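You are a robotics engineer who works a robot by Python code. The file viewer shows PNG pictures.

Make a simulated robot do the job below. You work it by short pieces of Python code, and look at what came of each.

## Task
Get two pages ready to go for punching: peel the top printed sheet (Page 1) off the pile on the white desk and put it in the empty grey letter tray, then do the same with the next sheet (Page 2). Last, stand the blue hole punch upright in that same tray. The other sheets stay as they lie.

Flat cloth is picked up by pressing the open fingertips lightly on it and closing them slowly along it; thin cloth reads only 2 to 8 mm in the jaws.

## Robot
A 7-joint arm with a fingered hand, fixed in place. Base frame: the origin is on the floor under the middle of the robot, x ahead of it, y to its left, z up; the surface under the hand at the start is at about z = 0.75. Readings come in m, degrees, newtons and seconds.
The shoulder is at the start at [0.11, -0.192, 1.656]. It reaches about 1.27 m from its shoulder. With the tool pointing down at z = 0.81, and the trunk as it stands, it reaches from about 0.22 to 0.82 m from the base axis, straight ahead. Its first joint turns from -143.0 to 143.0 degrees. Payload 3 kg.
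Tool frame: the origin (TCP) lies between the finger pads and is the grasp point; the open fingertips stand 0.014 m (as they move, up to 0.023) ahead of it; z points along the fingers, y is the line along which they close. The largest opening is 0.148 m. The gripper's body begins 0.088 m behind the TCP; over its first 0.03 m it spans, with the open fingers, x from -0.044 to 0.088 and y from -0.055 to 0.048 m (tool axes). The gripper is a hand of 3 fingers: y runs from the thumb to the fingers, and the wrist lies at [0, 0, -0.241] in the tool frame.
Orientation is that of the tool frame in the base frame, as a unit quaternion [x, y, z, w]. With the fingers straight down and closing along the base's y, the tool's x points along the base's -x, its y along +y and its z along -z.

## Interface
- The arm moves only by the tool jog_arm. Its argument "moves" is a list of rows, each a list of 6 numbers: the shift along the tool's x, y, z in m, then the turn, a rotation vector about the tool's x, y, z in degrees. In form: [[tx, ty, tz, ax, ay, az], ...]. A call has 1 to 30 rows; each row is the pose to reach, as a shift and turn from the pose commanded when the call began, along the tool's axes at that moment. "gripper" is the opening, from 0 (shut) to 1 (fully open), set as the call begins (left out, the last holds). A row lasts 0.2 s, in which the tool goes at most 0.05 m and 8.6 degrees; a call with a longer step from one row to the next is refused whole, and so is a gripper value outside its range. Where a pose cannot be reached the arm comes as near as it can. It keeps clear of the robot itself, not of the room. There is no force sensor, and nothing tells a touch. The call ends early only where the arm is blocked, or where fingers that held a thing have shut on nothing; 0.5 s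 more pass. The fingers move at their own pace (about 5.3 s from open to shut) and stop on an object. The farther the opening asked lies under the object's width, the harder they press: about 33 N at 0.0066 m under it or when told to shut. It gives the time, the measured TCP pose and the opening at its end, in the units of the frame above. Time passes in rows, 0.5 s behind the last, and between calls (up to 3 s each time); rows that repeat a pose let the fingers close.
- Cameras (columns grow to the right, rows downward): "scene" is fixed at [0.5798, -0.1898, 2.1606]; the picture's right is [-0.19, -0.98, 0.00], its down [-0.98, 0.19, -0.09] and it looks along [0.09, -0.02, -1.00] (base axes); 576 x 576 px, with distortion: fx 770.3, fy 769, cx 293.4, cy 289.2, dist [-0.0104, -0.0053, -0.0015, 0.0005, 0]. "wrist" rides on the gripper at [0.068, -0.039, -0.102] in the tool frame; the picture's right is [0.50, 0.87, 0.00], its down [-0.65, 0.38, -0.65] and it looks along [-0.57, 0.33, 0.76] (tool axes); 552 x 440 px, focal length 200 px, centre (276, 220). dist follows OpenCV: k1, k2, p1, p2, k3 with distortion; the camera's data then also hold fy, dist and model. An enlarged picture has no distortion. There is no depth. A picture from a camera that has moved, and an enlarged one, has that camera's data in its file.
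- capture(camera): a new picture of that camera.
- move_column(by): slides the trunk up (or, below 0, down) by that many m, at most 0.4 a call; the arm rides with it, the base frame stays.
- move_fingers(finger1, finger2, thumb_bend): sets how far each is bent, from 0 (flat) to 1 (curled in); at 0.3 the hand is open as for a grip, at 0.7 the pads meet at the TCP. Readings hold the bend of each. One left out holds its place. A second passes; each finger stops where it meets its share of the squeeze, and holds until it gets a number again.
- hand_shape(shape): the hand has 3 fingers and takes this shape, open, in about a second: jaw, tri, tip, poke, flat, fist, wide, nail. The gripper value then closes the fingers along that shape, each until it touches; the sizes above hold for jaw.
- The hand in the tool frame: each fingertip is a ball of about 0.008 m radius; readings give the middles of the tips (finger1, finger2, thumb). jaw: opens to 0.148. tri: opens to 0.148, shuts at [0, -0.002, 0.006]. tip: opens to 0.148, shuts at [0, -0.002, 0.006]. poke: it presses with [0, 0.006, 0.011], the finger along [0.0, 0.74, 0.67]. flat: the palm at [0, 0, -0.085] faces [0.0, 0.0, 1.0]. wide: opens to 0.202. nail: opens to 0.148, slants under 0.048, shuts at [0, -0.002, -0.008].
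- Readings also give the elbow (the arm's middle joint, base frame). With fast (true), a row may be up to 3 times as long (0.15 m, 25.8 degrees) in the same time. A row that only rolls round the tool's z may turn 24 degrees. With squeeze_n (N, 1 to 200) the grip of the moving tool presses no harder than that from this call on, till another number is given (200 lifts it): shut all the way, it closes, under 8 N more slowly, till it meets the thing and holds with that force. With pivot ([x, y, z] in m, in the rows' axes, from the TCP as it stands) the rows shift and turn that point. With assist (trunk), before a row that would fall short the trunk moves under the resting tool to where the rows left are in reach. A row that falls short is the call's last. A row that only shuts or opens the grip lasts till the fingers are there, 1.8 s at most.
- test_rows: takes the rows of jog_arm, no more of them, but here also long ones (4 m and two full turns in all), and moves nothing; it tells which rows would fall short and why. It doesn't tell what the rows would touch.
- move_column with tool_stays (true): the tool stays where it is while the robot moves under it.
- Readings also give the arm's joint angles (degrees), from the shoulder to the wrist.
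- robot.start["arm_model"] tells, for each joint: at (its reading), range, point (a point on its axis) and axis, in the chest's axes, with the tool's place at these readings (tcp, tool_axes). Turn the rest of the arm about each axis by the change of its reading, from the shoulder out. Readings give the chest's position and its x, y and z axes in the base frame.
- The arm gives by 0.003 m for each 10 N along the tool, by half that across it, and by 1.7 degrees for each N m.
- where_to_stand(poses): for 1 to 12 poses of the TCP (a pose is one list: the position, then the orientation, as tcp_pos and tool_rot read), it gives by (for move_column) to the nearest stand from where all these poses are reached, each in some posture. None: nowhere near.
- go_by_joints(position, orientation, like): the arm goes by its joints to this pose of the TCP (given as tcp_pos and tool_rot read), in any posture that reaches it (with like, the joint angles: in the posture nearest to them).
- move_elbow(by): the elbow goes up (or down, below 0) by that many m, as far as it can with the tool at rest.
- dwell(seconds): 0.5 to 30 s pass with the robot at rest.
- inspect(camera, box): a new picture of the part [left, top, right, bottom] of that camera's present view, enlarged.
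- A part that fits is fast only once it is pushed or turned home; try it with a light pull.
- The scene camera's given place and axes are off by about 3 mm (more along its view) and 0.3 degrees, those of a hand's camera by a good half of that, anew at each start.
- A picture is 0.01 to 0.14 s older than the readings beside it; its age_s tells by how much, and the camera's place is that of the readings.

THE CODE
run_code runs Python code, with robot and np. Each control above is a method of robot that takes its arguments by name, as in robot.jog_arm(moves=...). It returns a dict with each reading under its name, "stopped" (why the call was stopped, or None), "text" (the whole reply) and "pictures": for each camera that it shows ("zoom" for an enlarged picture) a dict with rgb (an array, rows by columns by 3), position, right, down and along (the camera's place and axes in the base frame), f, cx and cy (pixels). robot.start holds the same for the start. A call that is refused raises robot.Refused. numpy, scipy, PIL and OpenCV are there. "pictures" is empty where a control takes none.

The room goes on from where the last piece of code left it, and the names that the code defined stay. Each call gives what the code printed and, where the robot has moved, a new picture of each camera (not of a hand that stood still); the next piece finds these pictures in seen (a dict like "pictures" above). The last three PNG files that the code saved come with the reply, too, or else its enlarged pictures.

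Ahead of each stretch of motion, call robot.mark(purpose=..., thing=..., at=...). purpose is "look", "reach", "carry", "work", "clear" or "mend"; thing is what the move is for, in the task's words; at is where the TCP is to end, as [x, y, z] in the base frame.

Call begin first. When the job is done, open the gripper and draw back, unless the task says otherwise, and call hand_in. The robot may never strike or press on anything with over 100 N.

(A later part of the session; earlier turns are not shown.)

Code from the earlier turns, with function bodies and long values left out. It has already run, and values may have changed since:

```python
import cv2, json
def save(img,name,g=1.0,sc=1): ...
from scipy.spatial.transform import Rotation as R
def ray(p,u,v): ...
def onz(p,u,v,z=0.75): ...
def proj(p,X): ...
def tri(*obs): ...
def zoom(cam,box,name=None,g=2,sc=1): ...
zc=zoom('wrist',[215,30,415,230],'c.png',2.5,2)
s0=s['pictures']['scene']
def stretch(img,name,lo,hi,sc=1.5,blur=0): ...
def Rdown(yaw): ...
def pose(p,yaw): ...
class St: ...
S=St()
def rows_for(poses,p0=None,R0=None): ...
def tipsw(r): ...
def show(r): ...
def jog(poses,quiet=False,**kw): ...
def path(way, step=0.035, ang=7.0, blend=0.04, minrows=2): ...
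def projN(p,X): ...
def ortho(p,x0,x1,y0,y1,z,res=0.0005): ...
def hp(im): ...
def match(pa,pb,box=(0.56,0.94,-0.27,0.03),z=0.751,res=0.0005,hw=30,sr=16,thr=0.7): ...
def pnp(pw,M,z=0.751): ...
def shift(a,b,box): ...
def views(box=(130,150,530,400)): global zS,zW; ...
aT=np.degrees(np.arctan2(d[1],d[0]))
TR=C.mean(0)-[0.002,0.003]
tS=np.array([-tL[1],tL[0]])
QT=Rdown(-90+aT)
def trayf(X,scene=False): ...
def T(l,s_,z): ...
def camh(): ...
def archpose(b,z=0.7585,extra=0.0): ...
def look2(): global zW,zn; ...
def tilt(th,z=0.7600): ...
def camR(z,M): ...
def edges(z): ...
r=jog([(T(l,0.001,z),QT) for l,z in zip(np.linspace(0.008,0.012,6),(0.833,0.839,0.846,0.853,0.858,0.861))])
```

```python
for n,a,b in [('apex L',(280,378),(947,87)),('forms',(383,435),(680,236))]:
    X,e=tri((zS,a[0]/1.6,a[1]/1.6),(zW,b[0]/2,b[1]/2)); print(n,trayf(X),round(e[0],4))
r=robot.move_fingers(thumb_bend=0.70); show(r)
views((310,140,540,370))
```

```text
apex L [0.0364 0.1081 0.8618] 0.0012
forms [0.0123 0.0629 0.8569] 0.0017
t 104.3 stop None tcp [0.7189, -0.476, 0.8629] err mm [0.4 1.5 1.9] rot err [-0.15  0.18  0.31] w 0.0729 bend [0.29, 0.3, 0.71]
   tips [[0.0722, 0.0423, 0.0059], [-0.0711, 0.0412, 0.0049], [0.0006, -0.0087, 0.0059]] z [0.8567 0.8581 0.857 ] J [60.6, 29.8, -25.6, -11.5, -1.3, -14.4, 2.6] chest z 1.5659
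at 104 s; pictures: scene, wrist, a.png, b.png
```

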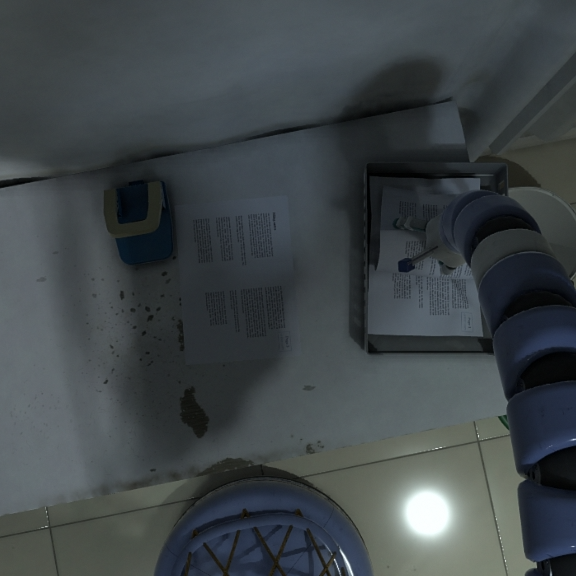

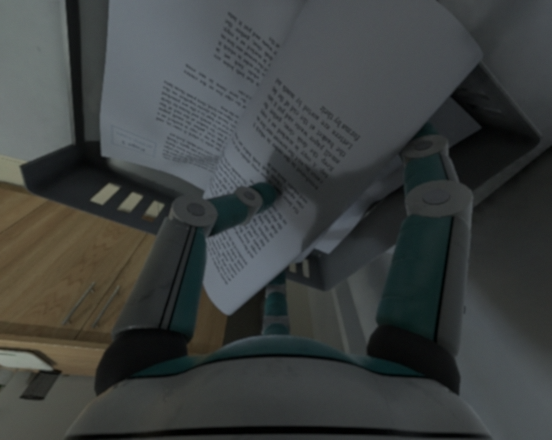

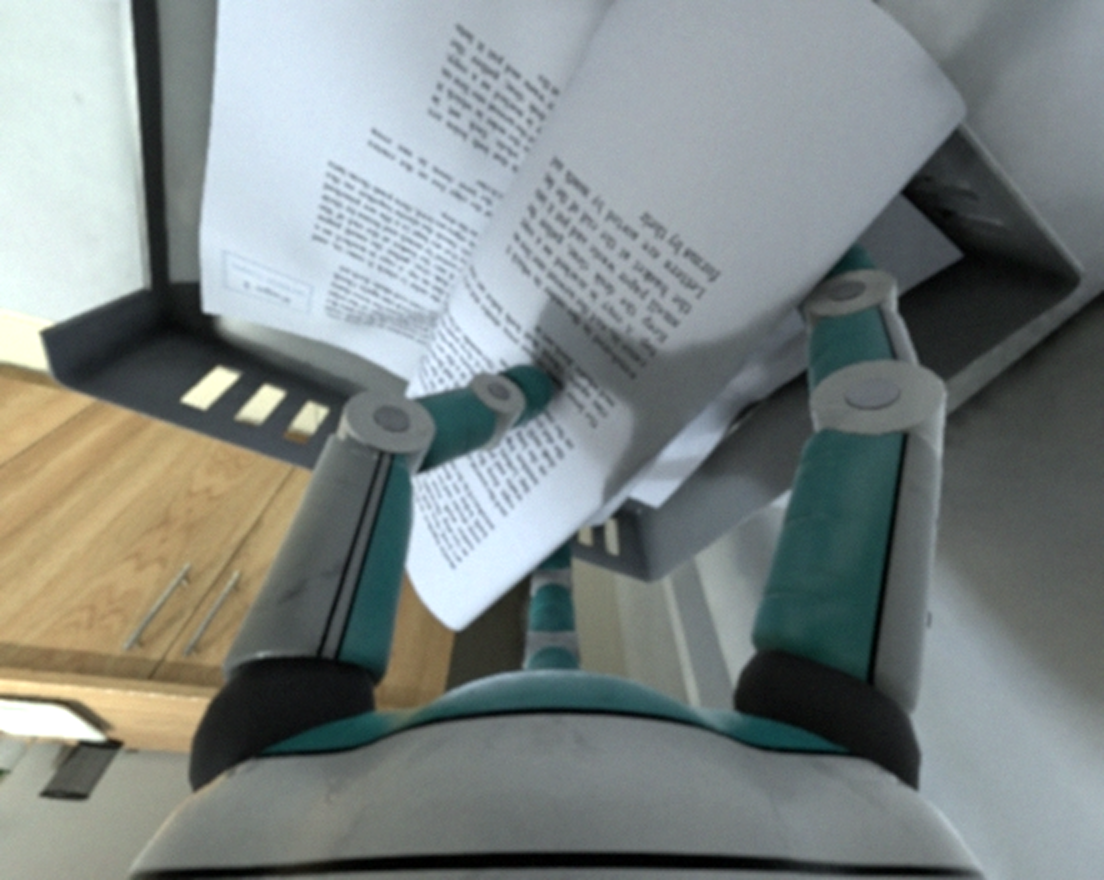

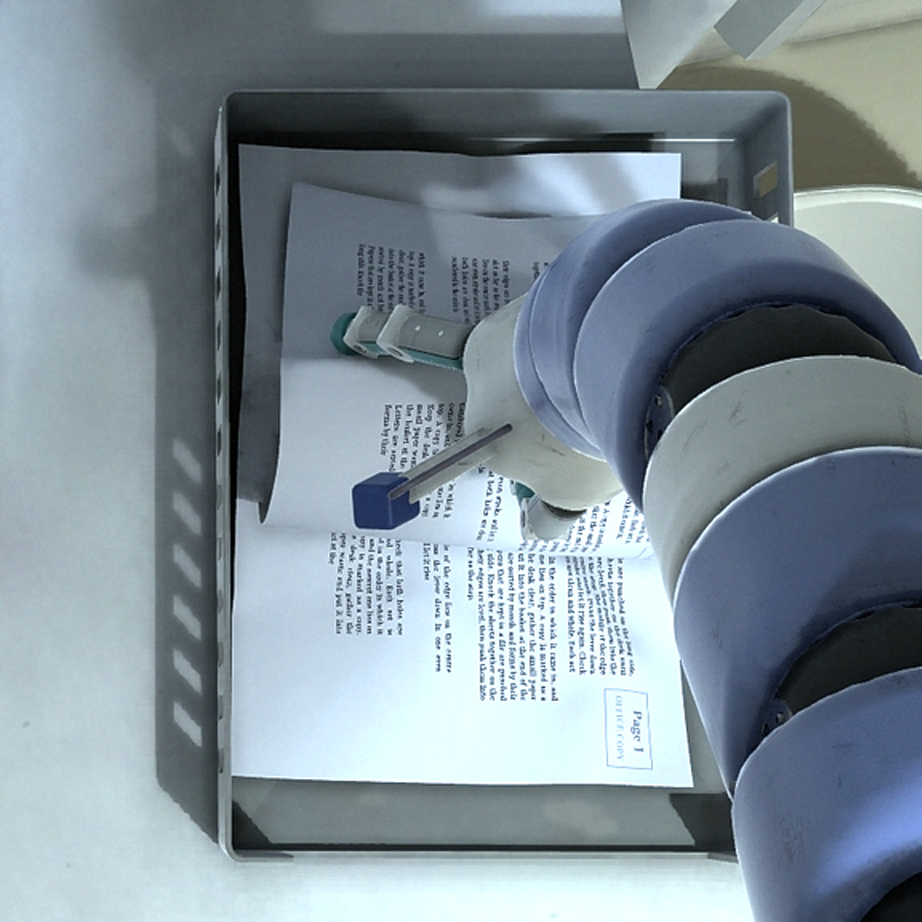

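```python
def onS(p,u,v,s_):
    o,d=ray(p,u,v); n=np.r_[tS,0]; return o+d*((s_-(o-np.r_[TR,0])@n)/(d@n))
for n,a,b in [('apex L',(282,360),(966,110)),('forms',(387,405),(716,273)),('their',(384,457),(643,214)),('Letters',(399,404),(701,295)),('and',(394,520),(553,160))]:
    X,e=tri((zS,a[0]/1.6,a[1]/1.6),(zW,b[0]/2,b[1]/2)); print(n,trayf(X),round(e[0],4))
for u,v in [(457,630),(430,603),(408,570),(410,385),(420,360)]: print(trayf(onS(zW,u/2,v/2,-0.10)))
print([trayf(x) for x in tipsw(r)])
zoom('wrist',[180,150,380,330],'a.png',2.3,2)
zoom('scene',[360,215,440,295],'c.png',2.0,1.6)
```

```text
apex L [0.0434 0.1077 0.8629] 0.0006
forms [0.0241 0.0618 0.8628] 0.0018
their [0.0045 0.0613 0.8466] 0.0016
Letters [0.024  0.0566 0.865 ] 0.0022
and [-0.0199  0.055   0.819 ] 0.0006
[ 0.0247 -0.1     0.8897]
[ 0.0108 -0.1     0.8814]
[-0.002  -0.1     0.8697]
[-0.0347 -0.1     0.748 ]
[-0.036  -0.1     0.7175]
[array([0.054 , 0.075 , 0.8567]), array([ 0.0536, -0.0683,  0.8581]), array([0.0033, 0.0031, 0.857 ])]
at 104 s; pictures: a.png, c.png
```

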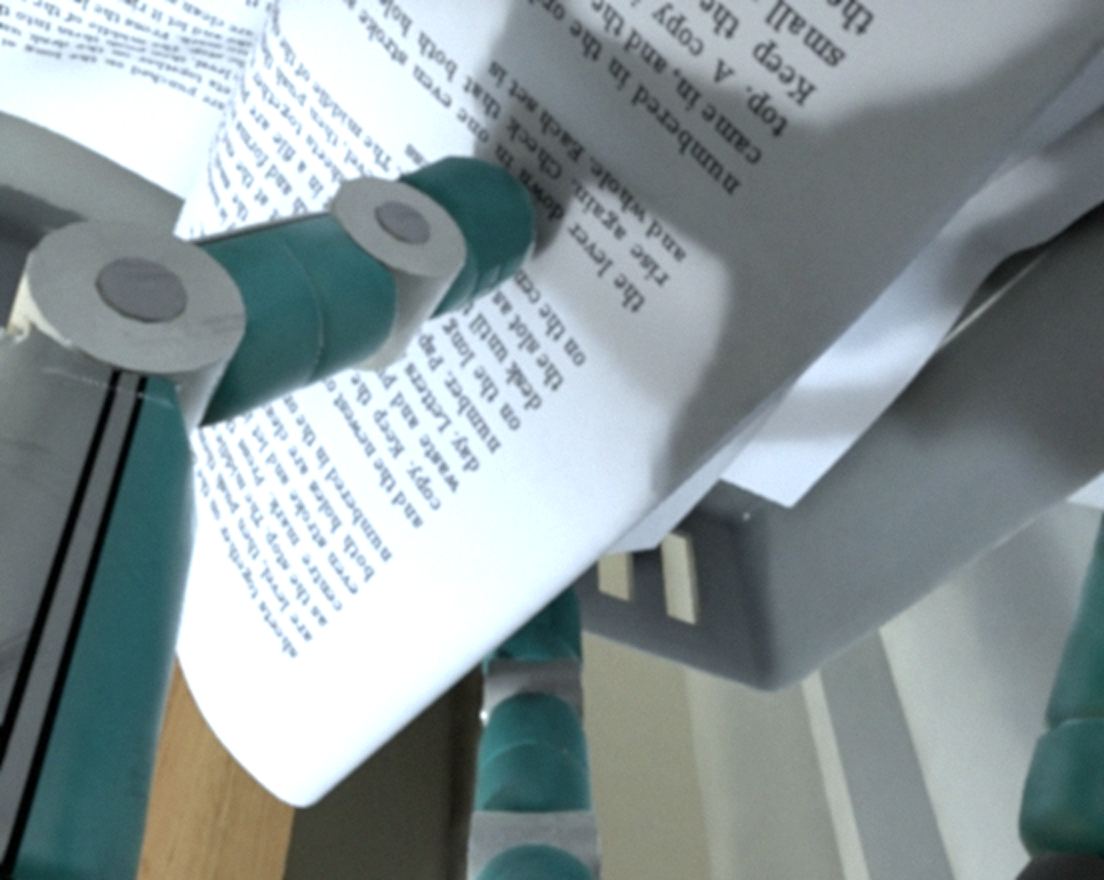

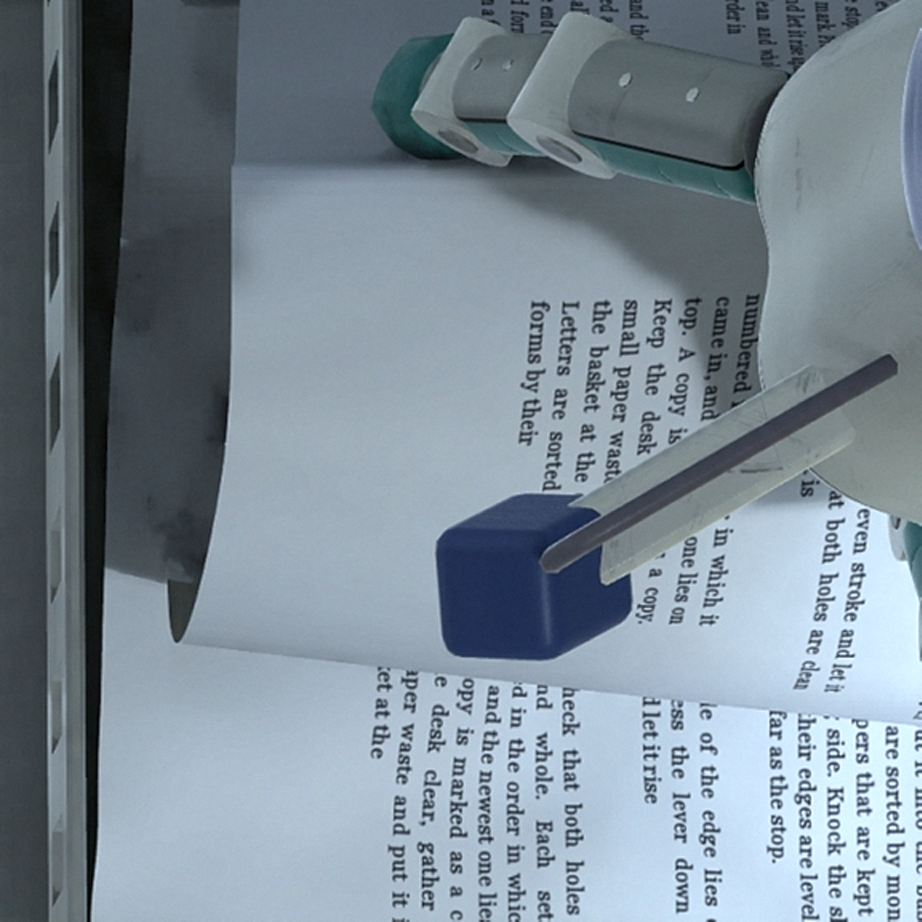

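```python
r=jog([(T(0.012,0.001,z),QT) for z in (0.863,0.867,0.872,0.877,0.882,0.887,0.892,0.896,0.898)])
views((310,140,540,370))
```

```text
t 106.7 stop None tcp [0.7186, -0.477, 0.899] err mm [0.1 0.5 1. ] rot err [-0.15  0.18  0.31] w 0.0726 bend [0.29, 0.3, 0.7]
   tips [[0.0722, 0.0423, 0.0059], [-0.0711, 0.0412, 0.0049], [-0.0004, -0.0082, 0.0064]] z [0.8928 0.8942 0.8926] J [65.5, 31.4, -30.1, -11.6, 4.7, -15.2, 2.3] chest z 1.566
at 107 s; pictures: scene, wrist, a.png, b.png
```

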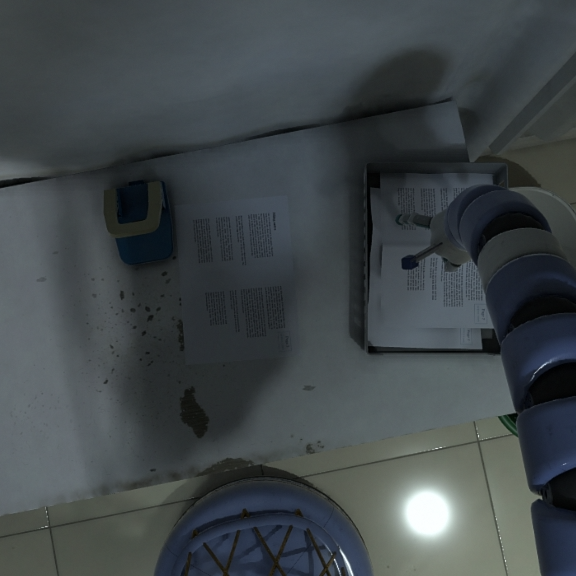

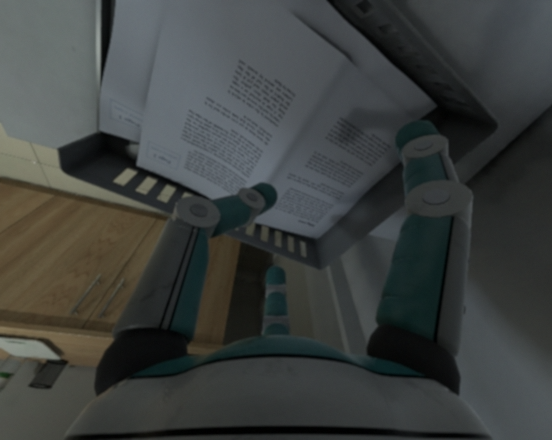

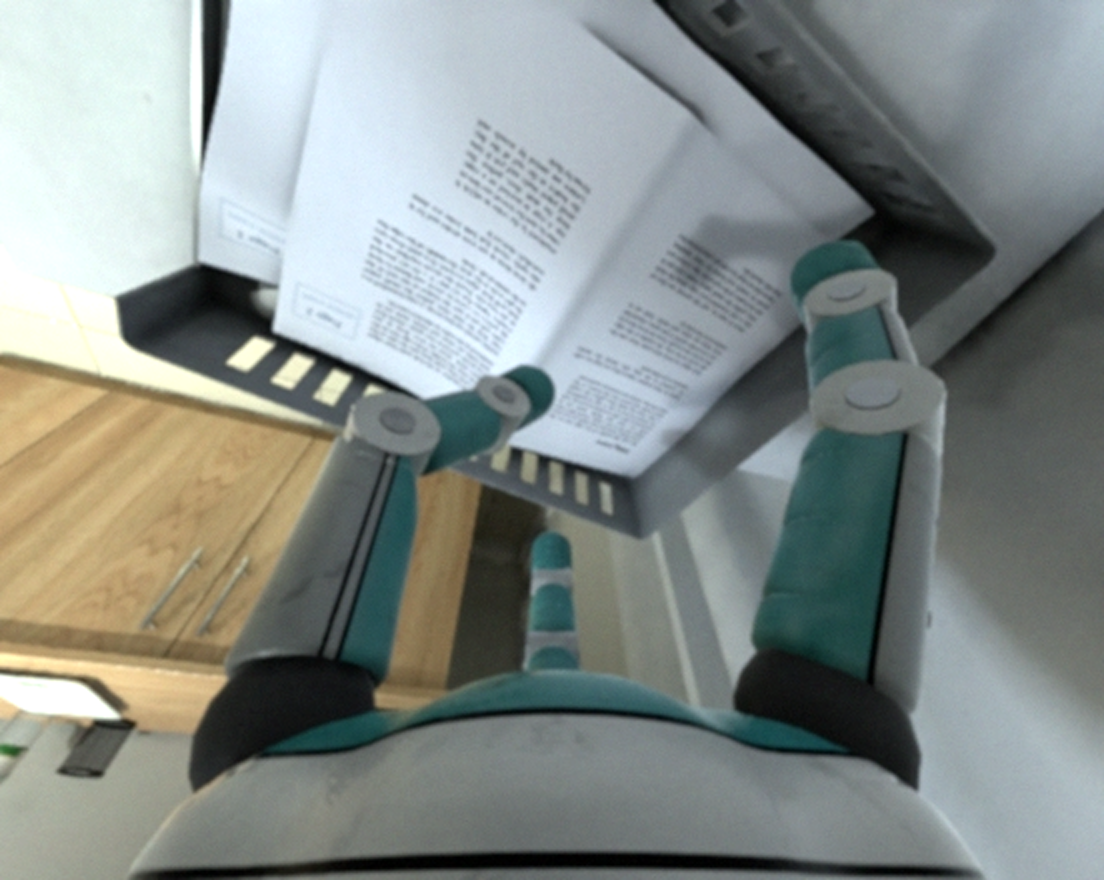

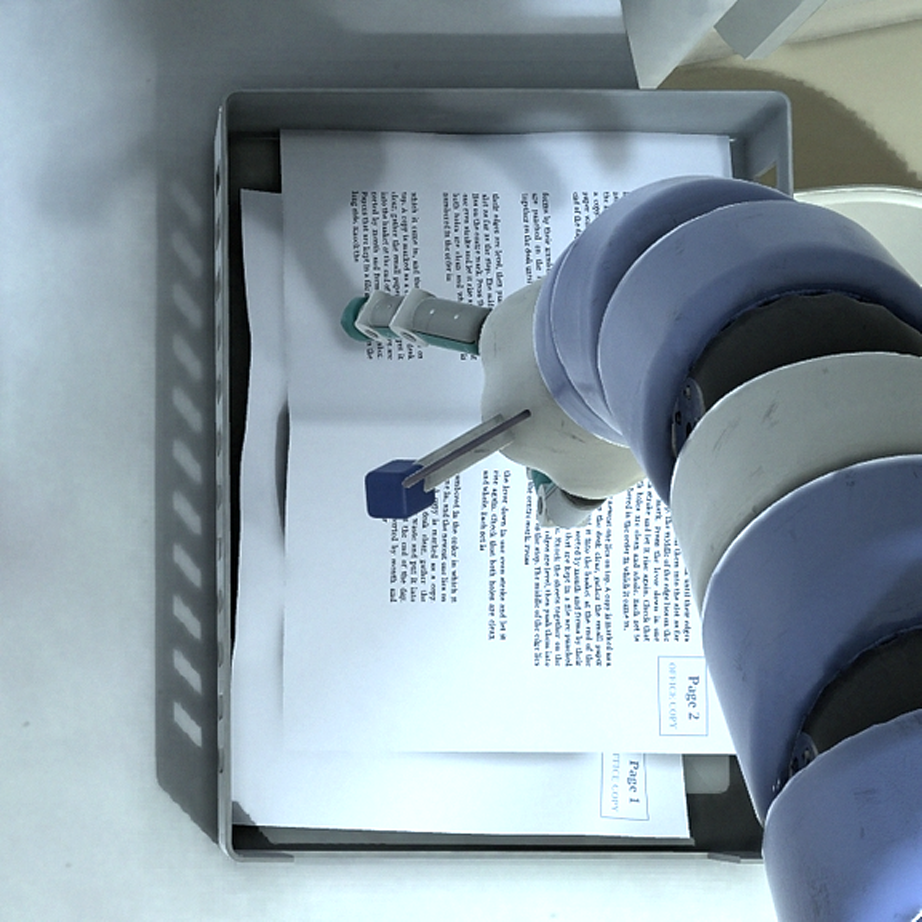

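```python
def Rt(yaw,t): return Rdown(yaw)*R.from_rotvec([-t,0,0],degrees=True)   # lean the fingers forward (towards tool +y)
PAIR=np.array([0,0.034,0.006])
def gp(c,yaw,t): 
    Qn=Rt(yaw,t); return np.array(c)-Qn.apply(PAIR),Qn
def pl(pq): return [float(x) for x in pq[0]]+[float(x) for x in pq[1].as_quat()]
print(Rt(-90,20).apply([0,0,1]))
for t in (0,10,15,20,25,30):
    A=[gp([0.89,0.031,0.825],-91,t),gp([0.89,0.031,0.93],-91,t)]
    B=[gp(T(0.035,0,0.93),-101,t),gp(T(0.035,0,0.83),-101,t)]
    print(t,[robot.where_to_stand(poses=[pl(x) for x in ps])['text'] for ps in (A,B,A+B)])
zb=zoom('scene',[95,170,195,270],'b.png',3,1.5)
zb3=zoom('scene',[140,175,190,225],'c.png',3.5,1.5)
save(zc['rgb'][280:430,280:480],'a.png',3.5,5)
```

```text
[ 0.342   0.     -0.9397]
0 ['by: -0.3', 'by: -0.1', 'by: -0.1']
10 ['by: -0.3', 'by: -0.1', 'by: -0.2']
15 ['by: -0.2', 'by: -0.1', 'by: -0.2']
20 ['by: -0.2', 'by: -0.1', 'by: -0.2']
25 ['by: -0.2', 'by: 0.0', 'by: -0.2']
30 ['by: -0.2', 'by: 0.0', 'by: -0.2']
at 107 s; pictures: scene, wrist, b.png, c.png, a.png
```

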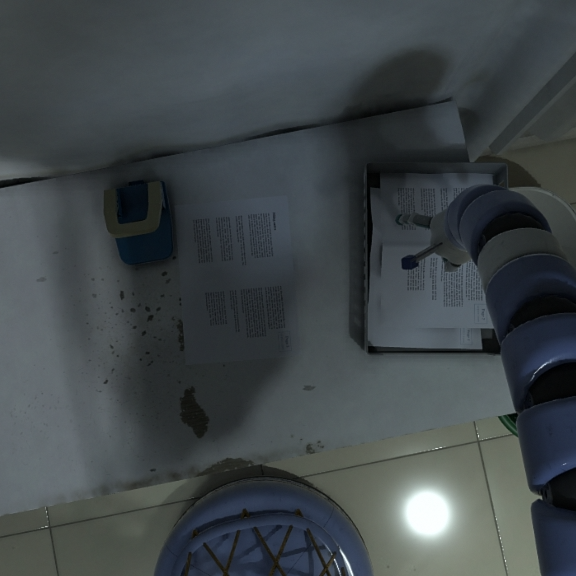

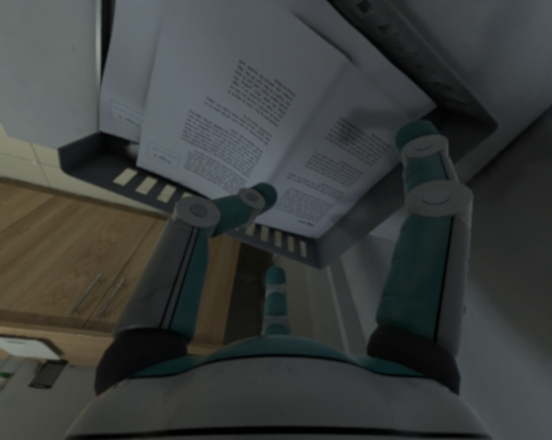

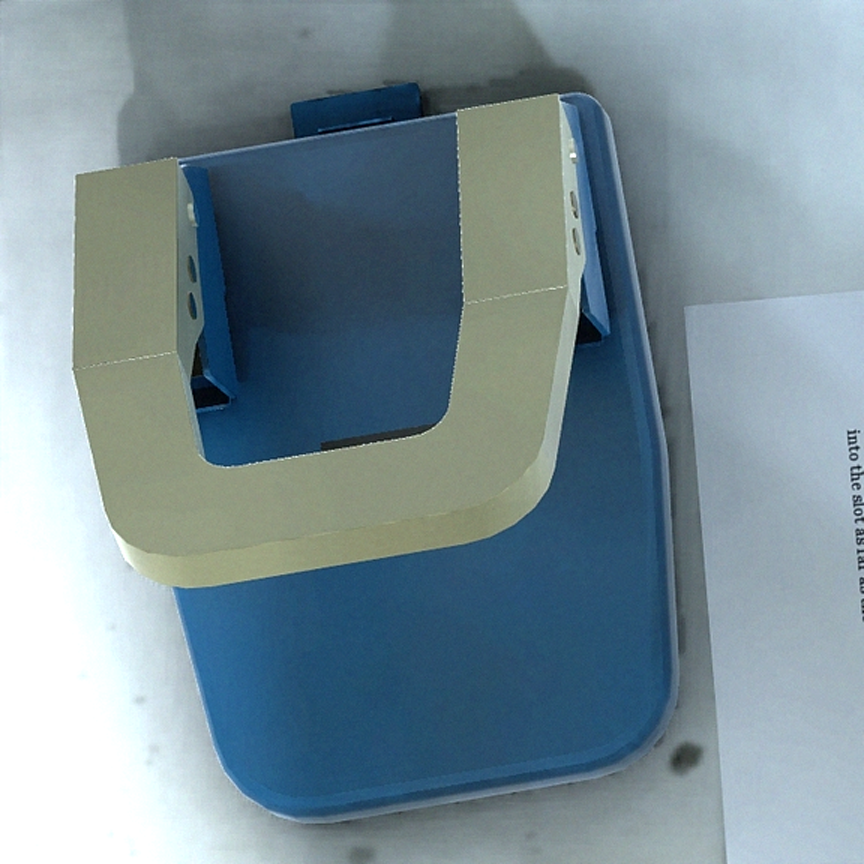

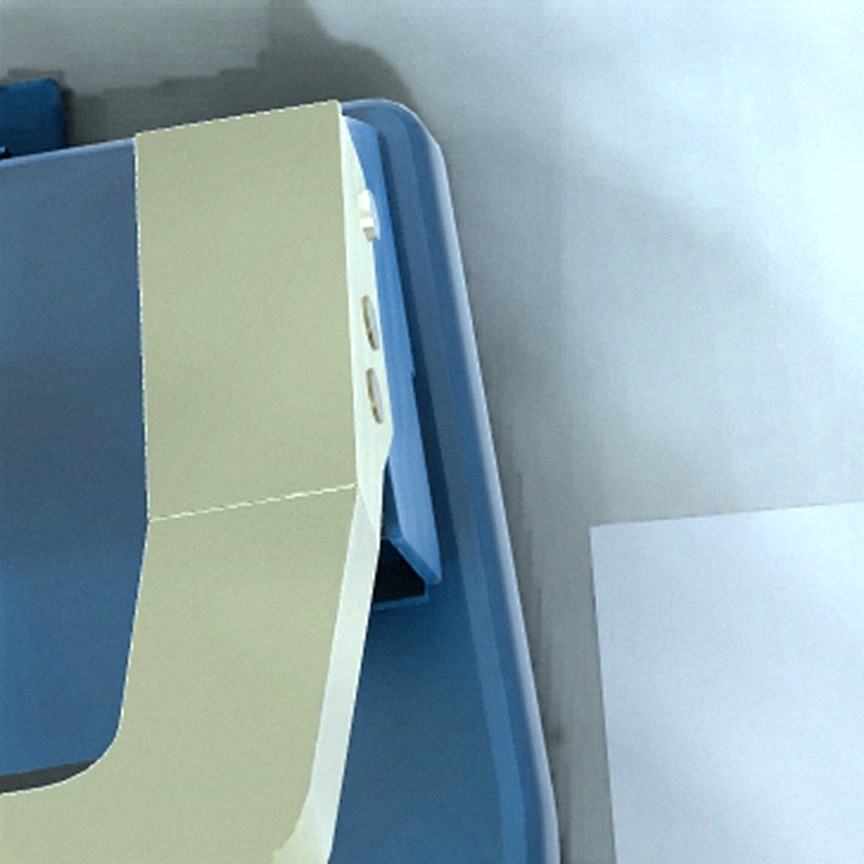

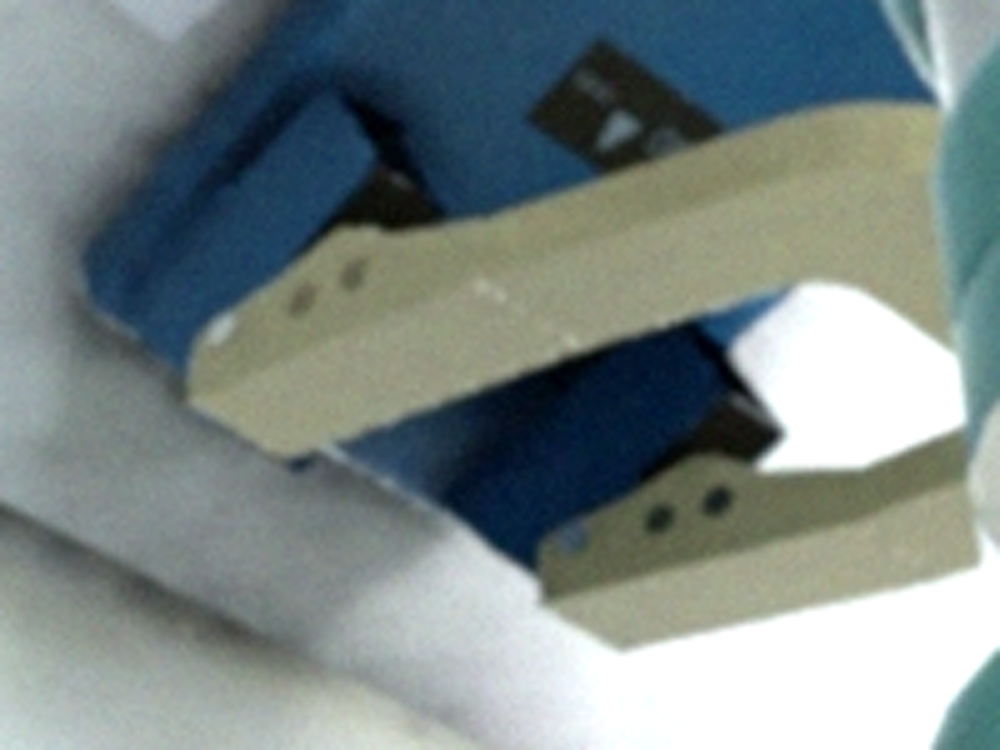

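```python
def ony(p,u,v,y):
    o,d=ray(p,u,v); return o+d*(y-o[1])/d[1]
print('wrist, right cheek')
for n,u,v in [('rear top',190,402),('pin',222,330),('hole1',300,300),('hole2',353,274),('low',342,228),('low2',385,232),('neck',490,215),('kink',478,285),('front low',810,108)]:
    print(n,ony(zc,280+u/5,280+v/5,-0.0175))
print('left inner cheek')
for n,u,v in [('rear top',545,603),('pin',570,537),('hole1',658,520),('hole2',717,500),('low',705,455),('low2',755,470),('neck',865,467)]:
    print(n,ony(zc,280+u/5,280+v/5,0.062))
print('hole2',tri((zb3,376/1.5,395/1.5),(zc,280+353/5,280+274/5)),'neck',tri((zb3,381/1.5,535/1.5),(zc,280+490/5,280+215/5)))
K=[onz(zb,u/1.5,v/1.5,0.835) for u,v in [(567,287),(73,368)]]; print(K,(K[0]+K[1])/2,np.degrees(np.arctan2(*(K[1]-K[0])[:2])))
K2=[onz(zb,u/1.5,v/1.5,0.80) for u,v in [(559,95),(76,175)]]; print(K2,(K2[0]+K2[1])/2,np.degrees(np.arctan2(*(K2[1]-K2[0])[:2])))
for t in (0,10):
    ps=[gp([0.86,-0.03,0.93],-91.5,t),gp([0.892,0.031,0.92],-91.5,t),gp([0.892,0.031,0.825],-91.5,t)]
    print(t,robot.test_rows(moves=rows_for(ps))['text'])
```

```text
wrist, right cheek
rear top [ 0.9414 -0.0175  0.8031]
pin [ 0.9311 -0.0175  0.7957]
hole1 [ 0.917  -0.0175  0.8068]
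hole2 [ 0.9077 -0.0175  0.8128]
low [ 0.9058 -0.0175  0.8018]
low2 [ 0.9004 -0.0175  0.8114]
neck [ 0.8866 -0.0175  0.8282]
kink [ 0.893  -0.0175  0.8377]
front low [ 0.8497 -0.0175  0.8609]
left inner cheek
rear top [0.9418 0.062  0.8051]
pin [0.9323 0.062  0.797 ]
hole1 [0.9184 0.062  0.8084]
hole2 [0.909  0.062  0.8141]
low [0.9066 0.062  0.8044]
low2 [0.9017 0.062  0.8147]
neck [0.8888 0.062  0.8298]
hole2 (array([ 0.9091, -0.0161,  0.8106]), [0.0007596747716771707, 0.0007596747716773618]) neck (array([ 0.8893, -0.0162,  0.8267]), [0.0022694930015853946, 0.0022694930015856483])
[array([ 0.8949, -0.0156,  0.835 ]), array([0.898 , 0.0855, 0.835 ])] [0.8964 0.035  0.835 ] 1.7181338672300381
[array([ 0.9436, -0.0166,  0.8   ]), array([0.9464, 0.0851, 0.8   ])] [0.945  0.0343 0.8   ] 1.5974782930176592
0 would fall short: row 3 (row 3: the arm can't take that pose from this posture; short by 0.047 m and 0.0 degrees; the last pose is in reach with the trunk moved by -0.05 m; with assist the robot looks for a place from which the rows are in reach)
fingertips at the last pose, as now bent (base frame): [[0.901, 0.103, 0.826], [0.896, -0.04, 0.828], [0.849, 0.033, 0.826]]
10 every row is in reach
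fingertips at the last pose, as now bent (base frame): [[0.9, 0.103, 0.828], [0.896, -0.04, 0.829], [0.849, 0.033, 0.819]]
at 107 s; pictures: scene, wrist
```

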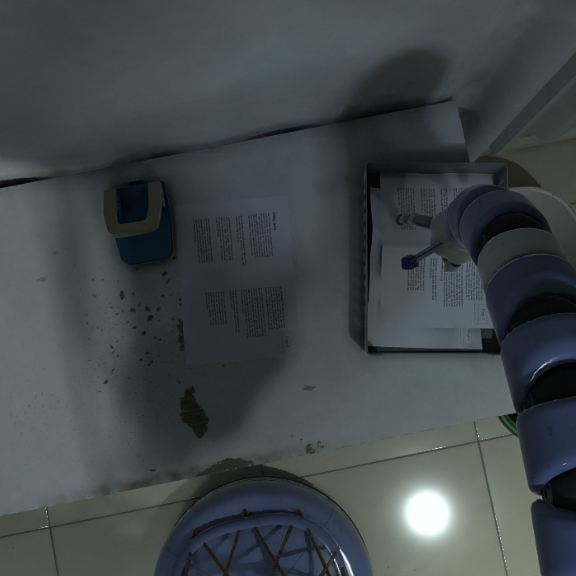

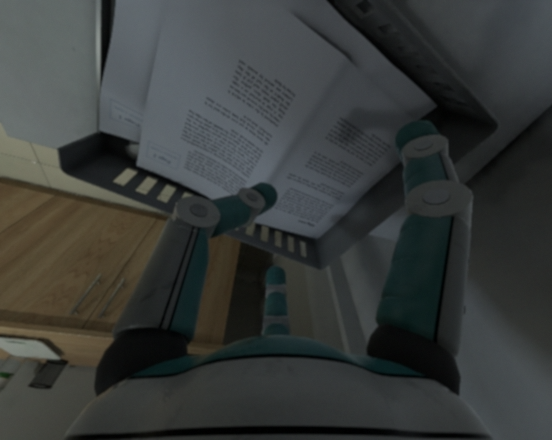

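```python
YG=-91.65; YT=-90+aT
for t in (0,5,10,15):
  for dz in (0,0.05,0.10):
    c=np.array([0.896,0.032,0.825+dz]); up=np.array([0,0,0.105])
    e=np.array(T(0.04,0,0.832+dz))
    ps=[gp(c+up,YG,t),gp(c+[0.008,0,-0.01],YG,t),gp(c+up,YG,t),gp(e+up,YT,t),gp(e,YT,t)]
    print(t,dz,robot.test_rows(moves=rows_for(ps))['text'].split('\n')[0][:150])
X=tipsw(S.last)[0]; uv=proj(s0,X); print(X,uv)
zf=zoom('scene',[uv[0]-20,uv[1]-20,uv[0]+20,uv[1]+20]); im=zf['rgb'].copy(); q=proj(zf,X); cv2.circle(im,(int(q[0]),int(q[1])),int(zf['f']*0.008/1.28),(120,0,0),1); save(im,'a.png',2.5,1.2)
```

```text
0 0 would fall short: row 2, 3 (row 2: the arm can't take that pose from this posture; short by 0.076 m and 0.0 degrees; another posture of the arm reache
0 0.05 would fall short: row 2 (row 2: the arm can't take that pose from this posture; short by 0.031 m and 0.0 degrees; another posture of the arm reaches t
0 0.1 every row is in reach
5 0 would fall short: row 2 (row 2: the arm can't take that pose from this posture; short by 0.032 m and 0.0 degrees; another posture of the arm reaches t
5 0.05 every row is in reach
5 0.1 would fall short: row 4, 5 (row 4: joint 2, 3 at its end (1 is at the shoulder); short by 0.4 m and 7.0 degrees; another posture of the arm reaches th
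10 0 every row is in reach
10 0.05 would fall short: row 4, 5 (row 4: joint 2, 3 at its end (1 is at the shoulder); short by 0.381 m and 7.0 degrees; another posture of the arm reaches 
10 0.1 would fall short: row 4, 5 (row 4: joint 2, 3 at its end (1 is at the shoulder); short by 0.448 m and 8.0 degrees; another posture of the arm reaches 
15 0 would fall short: row 4, 5 (row 4: joint 2, 3, 4 at its end (1 is at the shoulder); short by 0.339 m and 6.0 degrees; another posture of the arm reach
15 0.05 would fall short: row 4, 5 (row 4: joint 2, 3 at its end (1 is at the shoulder); short by 0.422 m and 8.0 degrees; another posture of the arm reaches 
15 0.1 would fall short: row 1, 4, 5 (row 1: joint 2, 3, 4 at its end (1 is at the shoulder); short by 0.31 m and 11.0 degrees; another posture of the arm re
[ 0.7739 -0.4142  0.8928] [402.9029 220.4882]
at 107 s; pictures: scene, wrist, a.png
```

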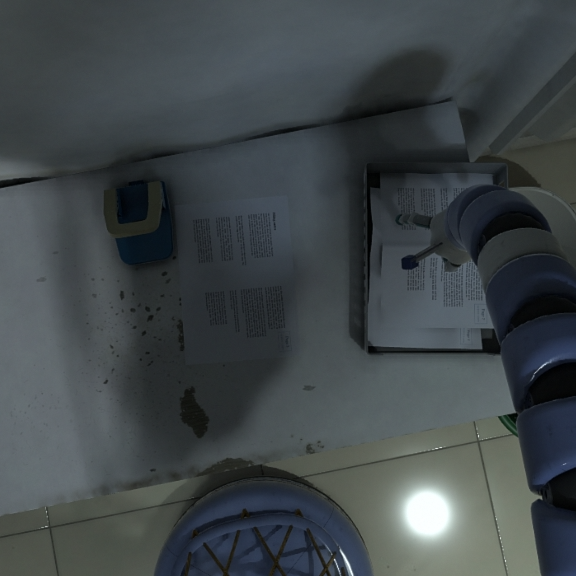

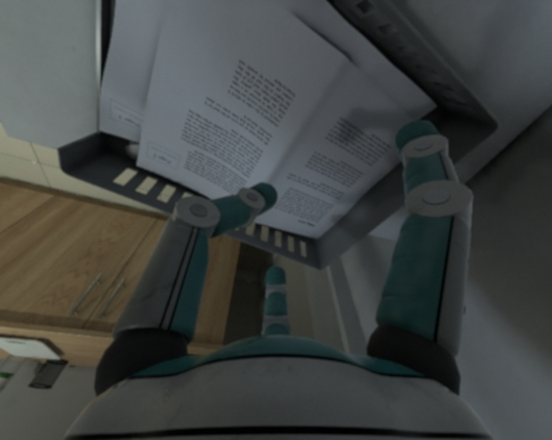

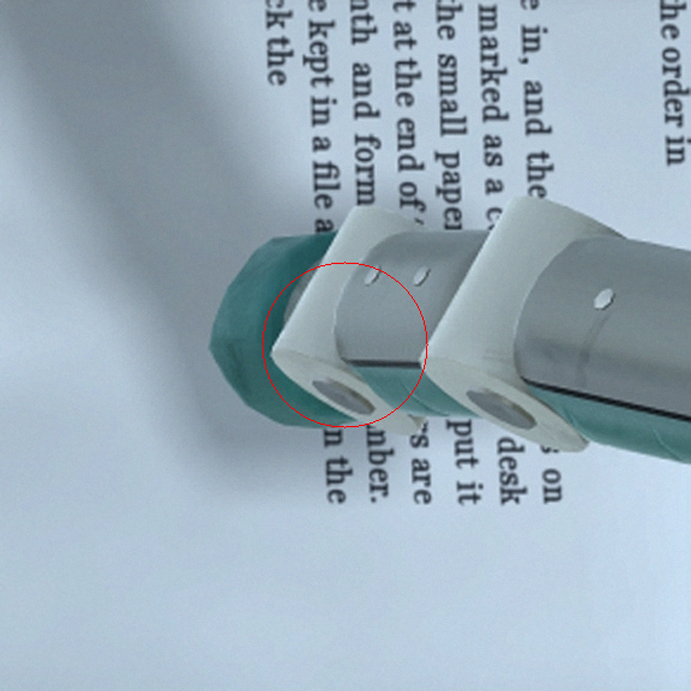

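```python
PAIR=np.array([0,0.035,0.006])
CG=np.array([0.895,0.0315,0.825]); pg,QG=gp(CG,YG,0)
robot.mark(purpose='reach',thing='blue hole punch',at=[float(x) for x in pg])
ps=path([(pg+[0,0,0.10],QG)],step=0.038); print(len(ps),robot.test_rows(moves=rows_for(ps))['text'])
r=jog(ps,gripper=1.0,squeeze_n=40)
views((70,140,270,340))
zw4=zoom('wrist',[180,40,480,279],'a.png',3,2)
zt2=zoom('scene',[330,145,550,365],'c.png',2,1.6)
```

```text
16 every row is in reach
fingertips at the last pose, as now bent (base frame): [[0.903, 0.104, 0.926], [0.898, -0.039, 0.928], [0.851, 0.033, 0.926]]
t 111.9 stop None tcp [0.8586, 0.0335, 0.9331] err mm [-1.4  1.   2.1] rot err [ 0.08 -0.08  0.19] w 0.1471 bend [0.3, 0.3, 0.31]
   tips [[0.0712, 0.0413, 0.0058], [-0.0714, 0.0412, 0.0049], [0.0001, -0.0826, 0.0062]] z [0.9275 0.9282 0.9268] J [6.4, 24.2, -15.3, 1.3, -9.0, -26.6, 26.0] chest z 1.5654
at 112 s; pictures: scene, wrist, b.png, a.png, c.png
```

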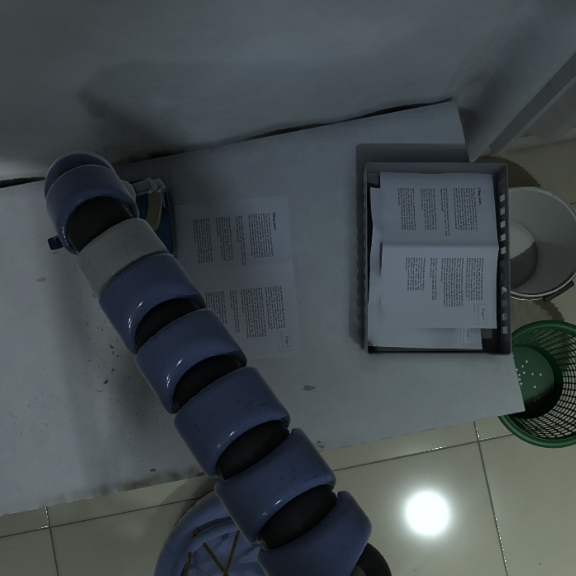

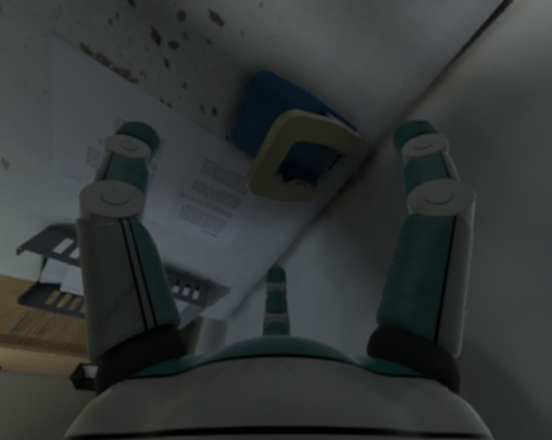

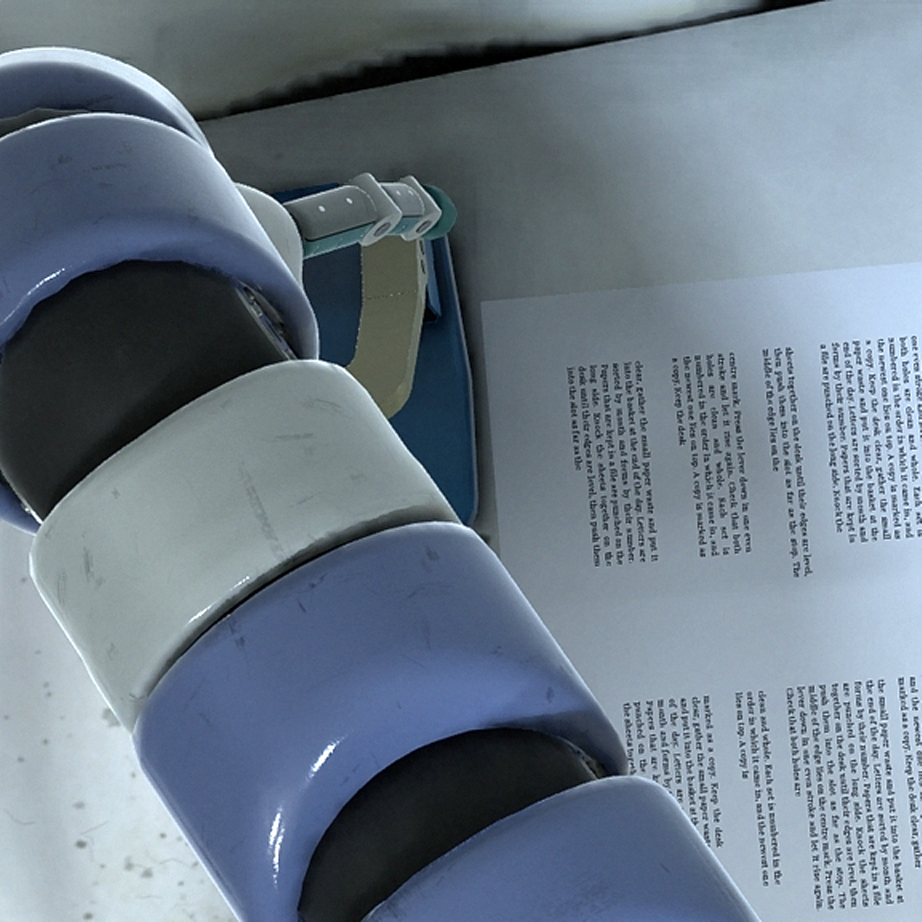

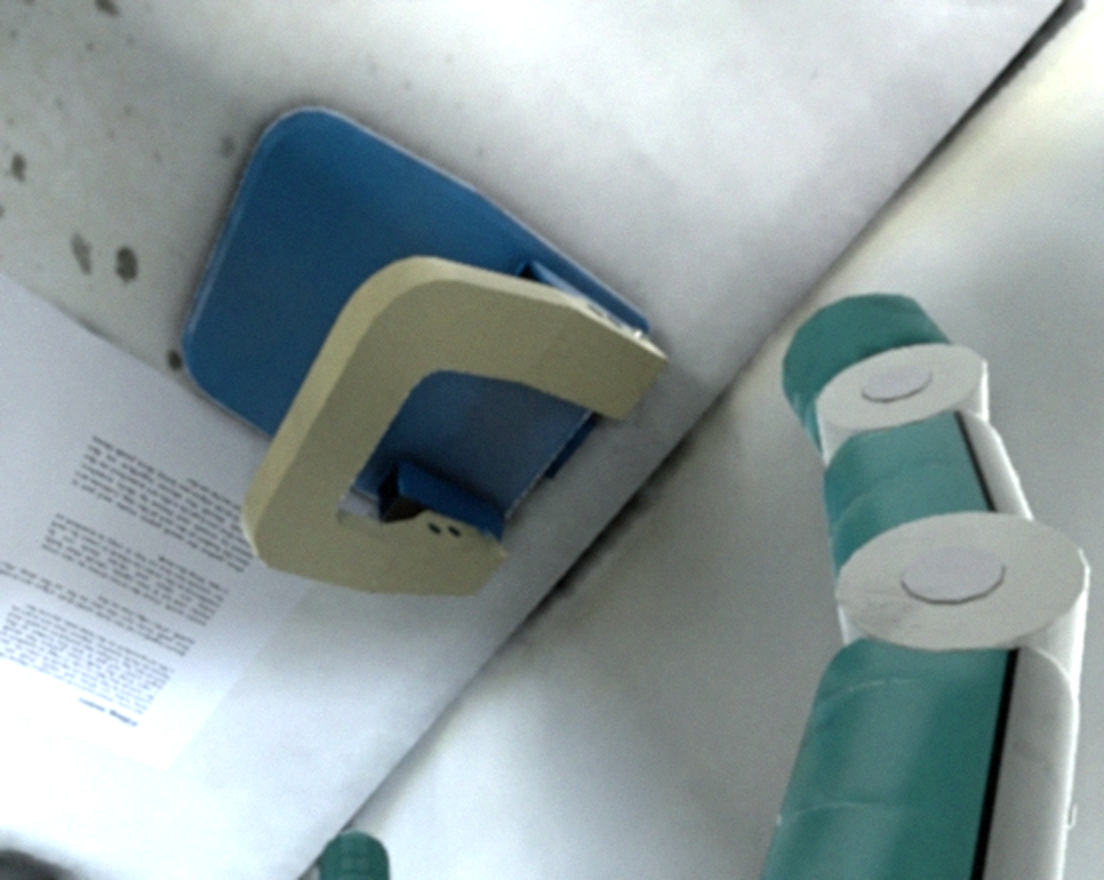

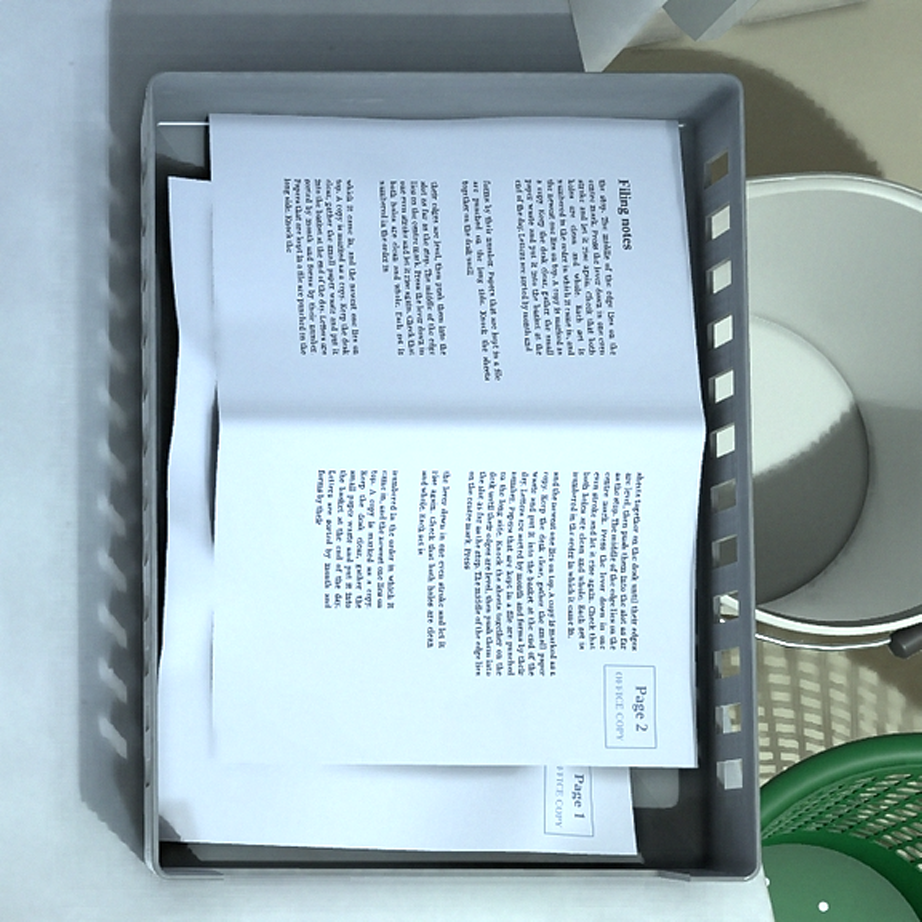

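```python
zbc=dict(zb); zbc['position']=zb['position']-np.array([0.002,0.0035,0])
for n,a,b,c_ in [('rear L outer',(76,175),(667,359),(808,819)),('rear L inner',(177,158),(621,421),(776,799)),('rear R inner',(457,112),(507,554),(673,742)),('rear R outer',(559,95),(477,592),(637,716)),('kink L outer',(73,368),(574,309),None),('kink L inner',(178,352),(522,383),None),('kink R outer',(567,287),(372,592),(752,672))]:
    X,e=tri((zbc,a[0]/1.5,a[1]/1.5),(zw4,b[0]/2,b[1]/2)); 
    print(n,X,round(e[0],4), tri((zc,c_[0]/2,c_[1]/2),(zw4,b[0]/2,b[1]/2)) if c_ else '')
for z in (0.86,0.87,0.88): print(z,onz(zbc,320/1.5,531/1.5,z),onz(zw4,318/2,425/2,z))
```

```text
rear L outer [0.9409 0.0789 0.8082] 0.0016 (array([0.9405, 0.078 , 0.8079]), [0.0007316009455212252, 0.000731600945521143])
rear L inner [0.94   0.0577 0.8109] 0.001 (array([0.9399, 0.0569, 0.8091]), [0.00012519362861915055, 0.00012519362861941139])
rear R inner [ 0.9389 -0.0002  0.8087] 0.001 (array([ 0.9391, -0.0009,  0.8079]), [0.0006950560808795671, 0.0006950560808794866])
rear R outer [ 0.9398 -0.0209  0.8058] 0.0003 (array([ 0.9386, -0.0206,  0.8064]), [0.00048333678550026516, 0.0004833367855001862])
kink L outer [0.893  0.0797 0.8443] 0.0007 
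kink L inner [0.8928 0.0589 0.8431] 0.0003 
kink R outer [ 0.8921 -0.0196  0.8392] 0.0001 (array([ 0.8919, -0.0193,  0.8397]), [0.00013224393817433587, 0.0001322439381743085])
0.86 [0.8482 0.0344 0.86  ] [0.8484 0.0303 0.86  ]
0.87 [0.8461 0.0326 0.87  ] [0.8468 0.0342 0.87  ]
0.88 [0.844  0.0309 0.88  ] [0.8453 0.0382 0.88  ]
at 112 s; pictures: none, as the robot has not moved
```

```python
r=robot.move_column(by=-0.097); S.p=S.p+[0,0,-0.097]; S.last=r; show(r)
views((70,140,270,340))
zw5=zoom('wrist',[180,40,500,295],'a.png',3,2)
```

```text
t 113.8 stop None tcp [0.8576, 0.0329, 0.8362] err mm [-2.4  0.4  2.2] rot err [ 0.08 -0.08  0.19] w 0.1471 bend [0.3, 0.3, 0.31]
   tips [[0.0712, 0.0413, 0.0058], [-0.0714, 0.0412, 0.0049], [0.0001, -0.0826, 0.0062]] z [0.8306 0.8313 0.8299] J [6.4, 24.1, -15.2, 1.3, -9.1, -26.7, 25.9] chest z 1.4683
at 114 s; pictures: scene, wrist, b.png, a.png
```

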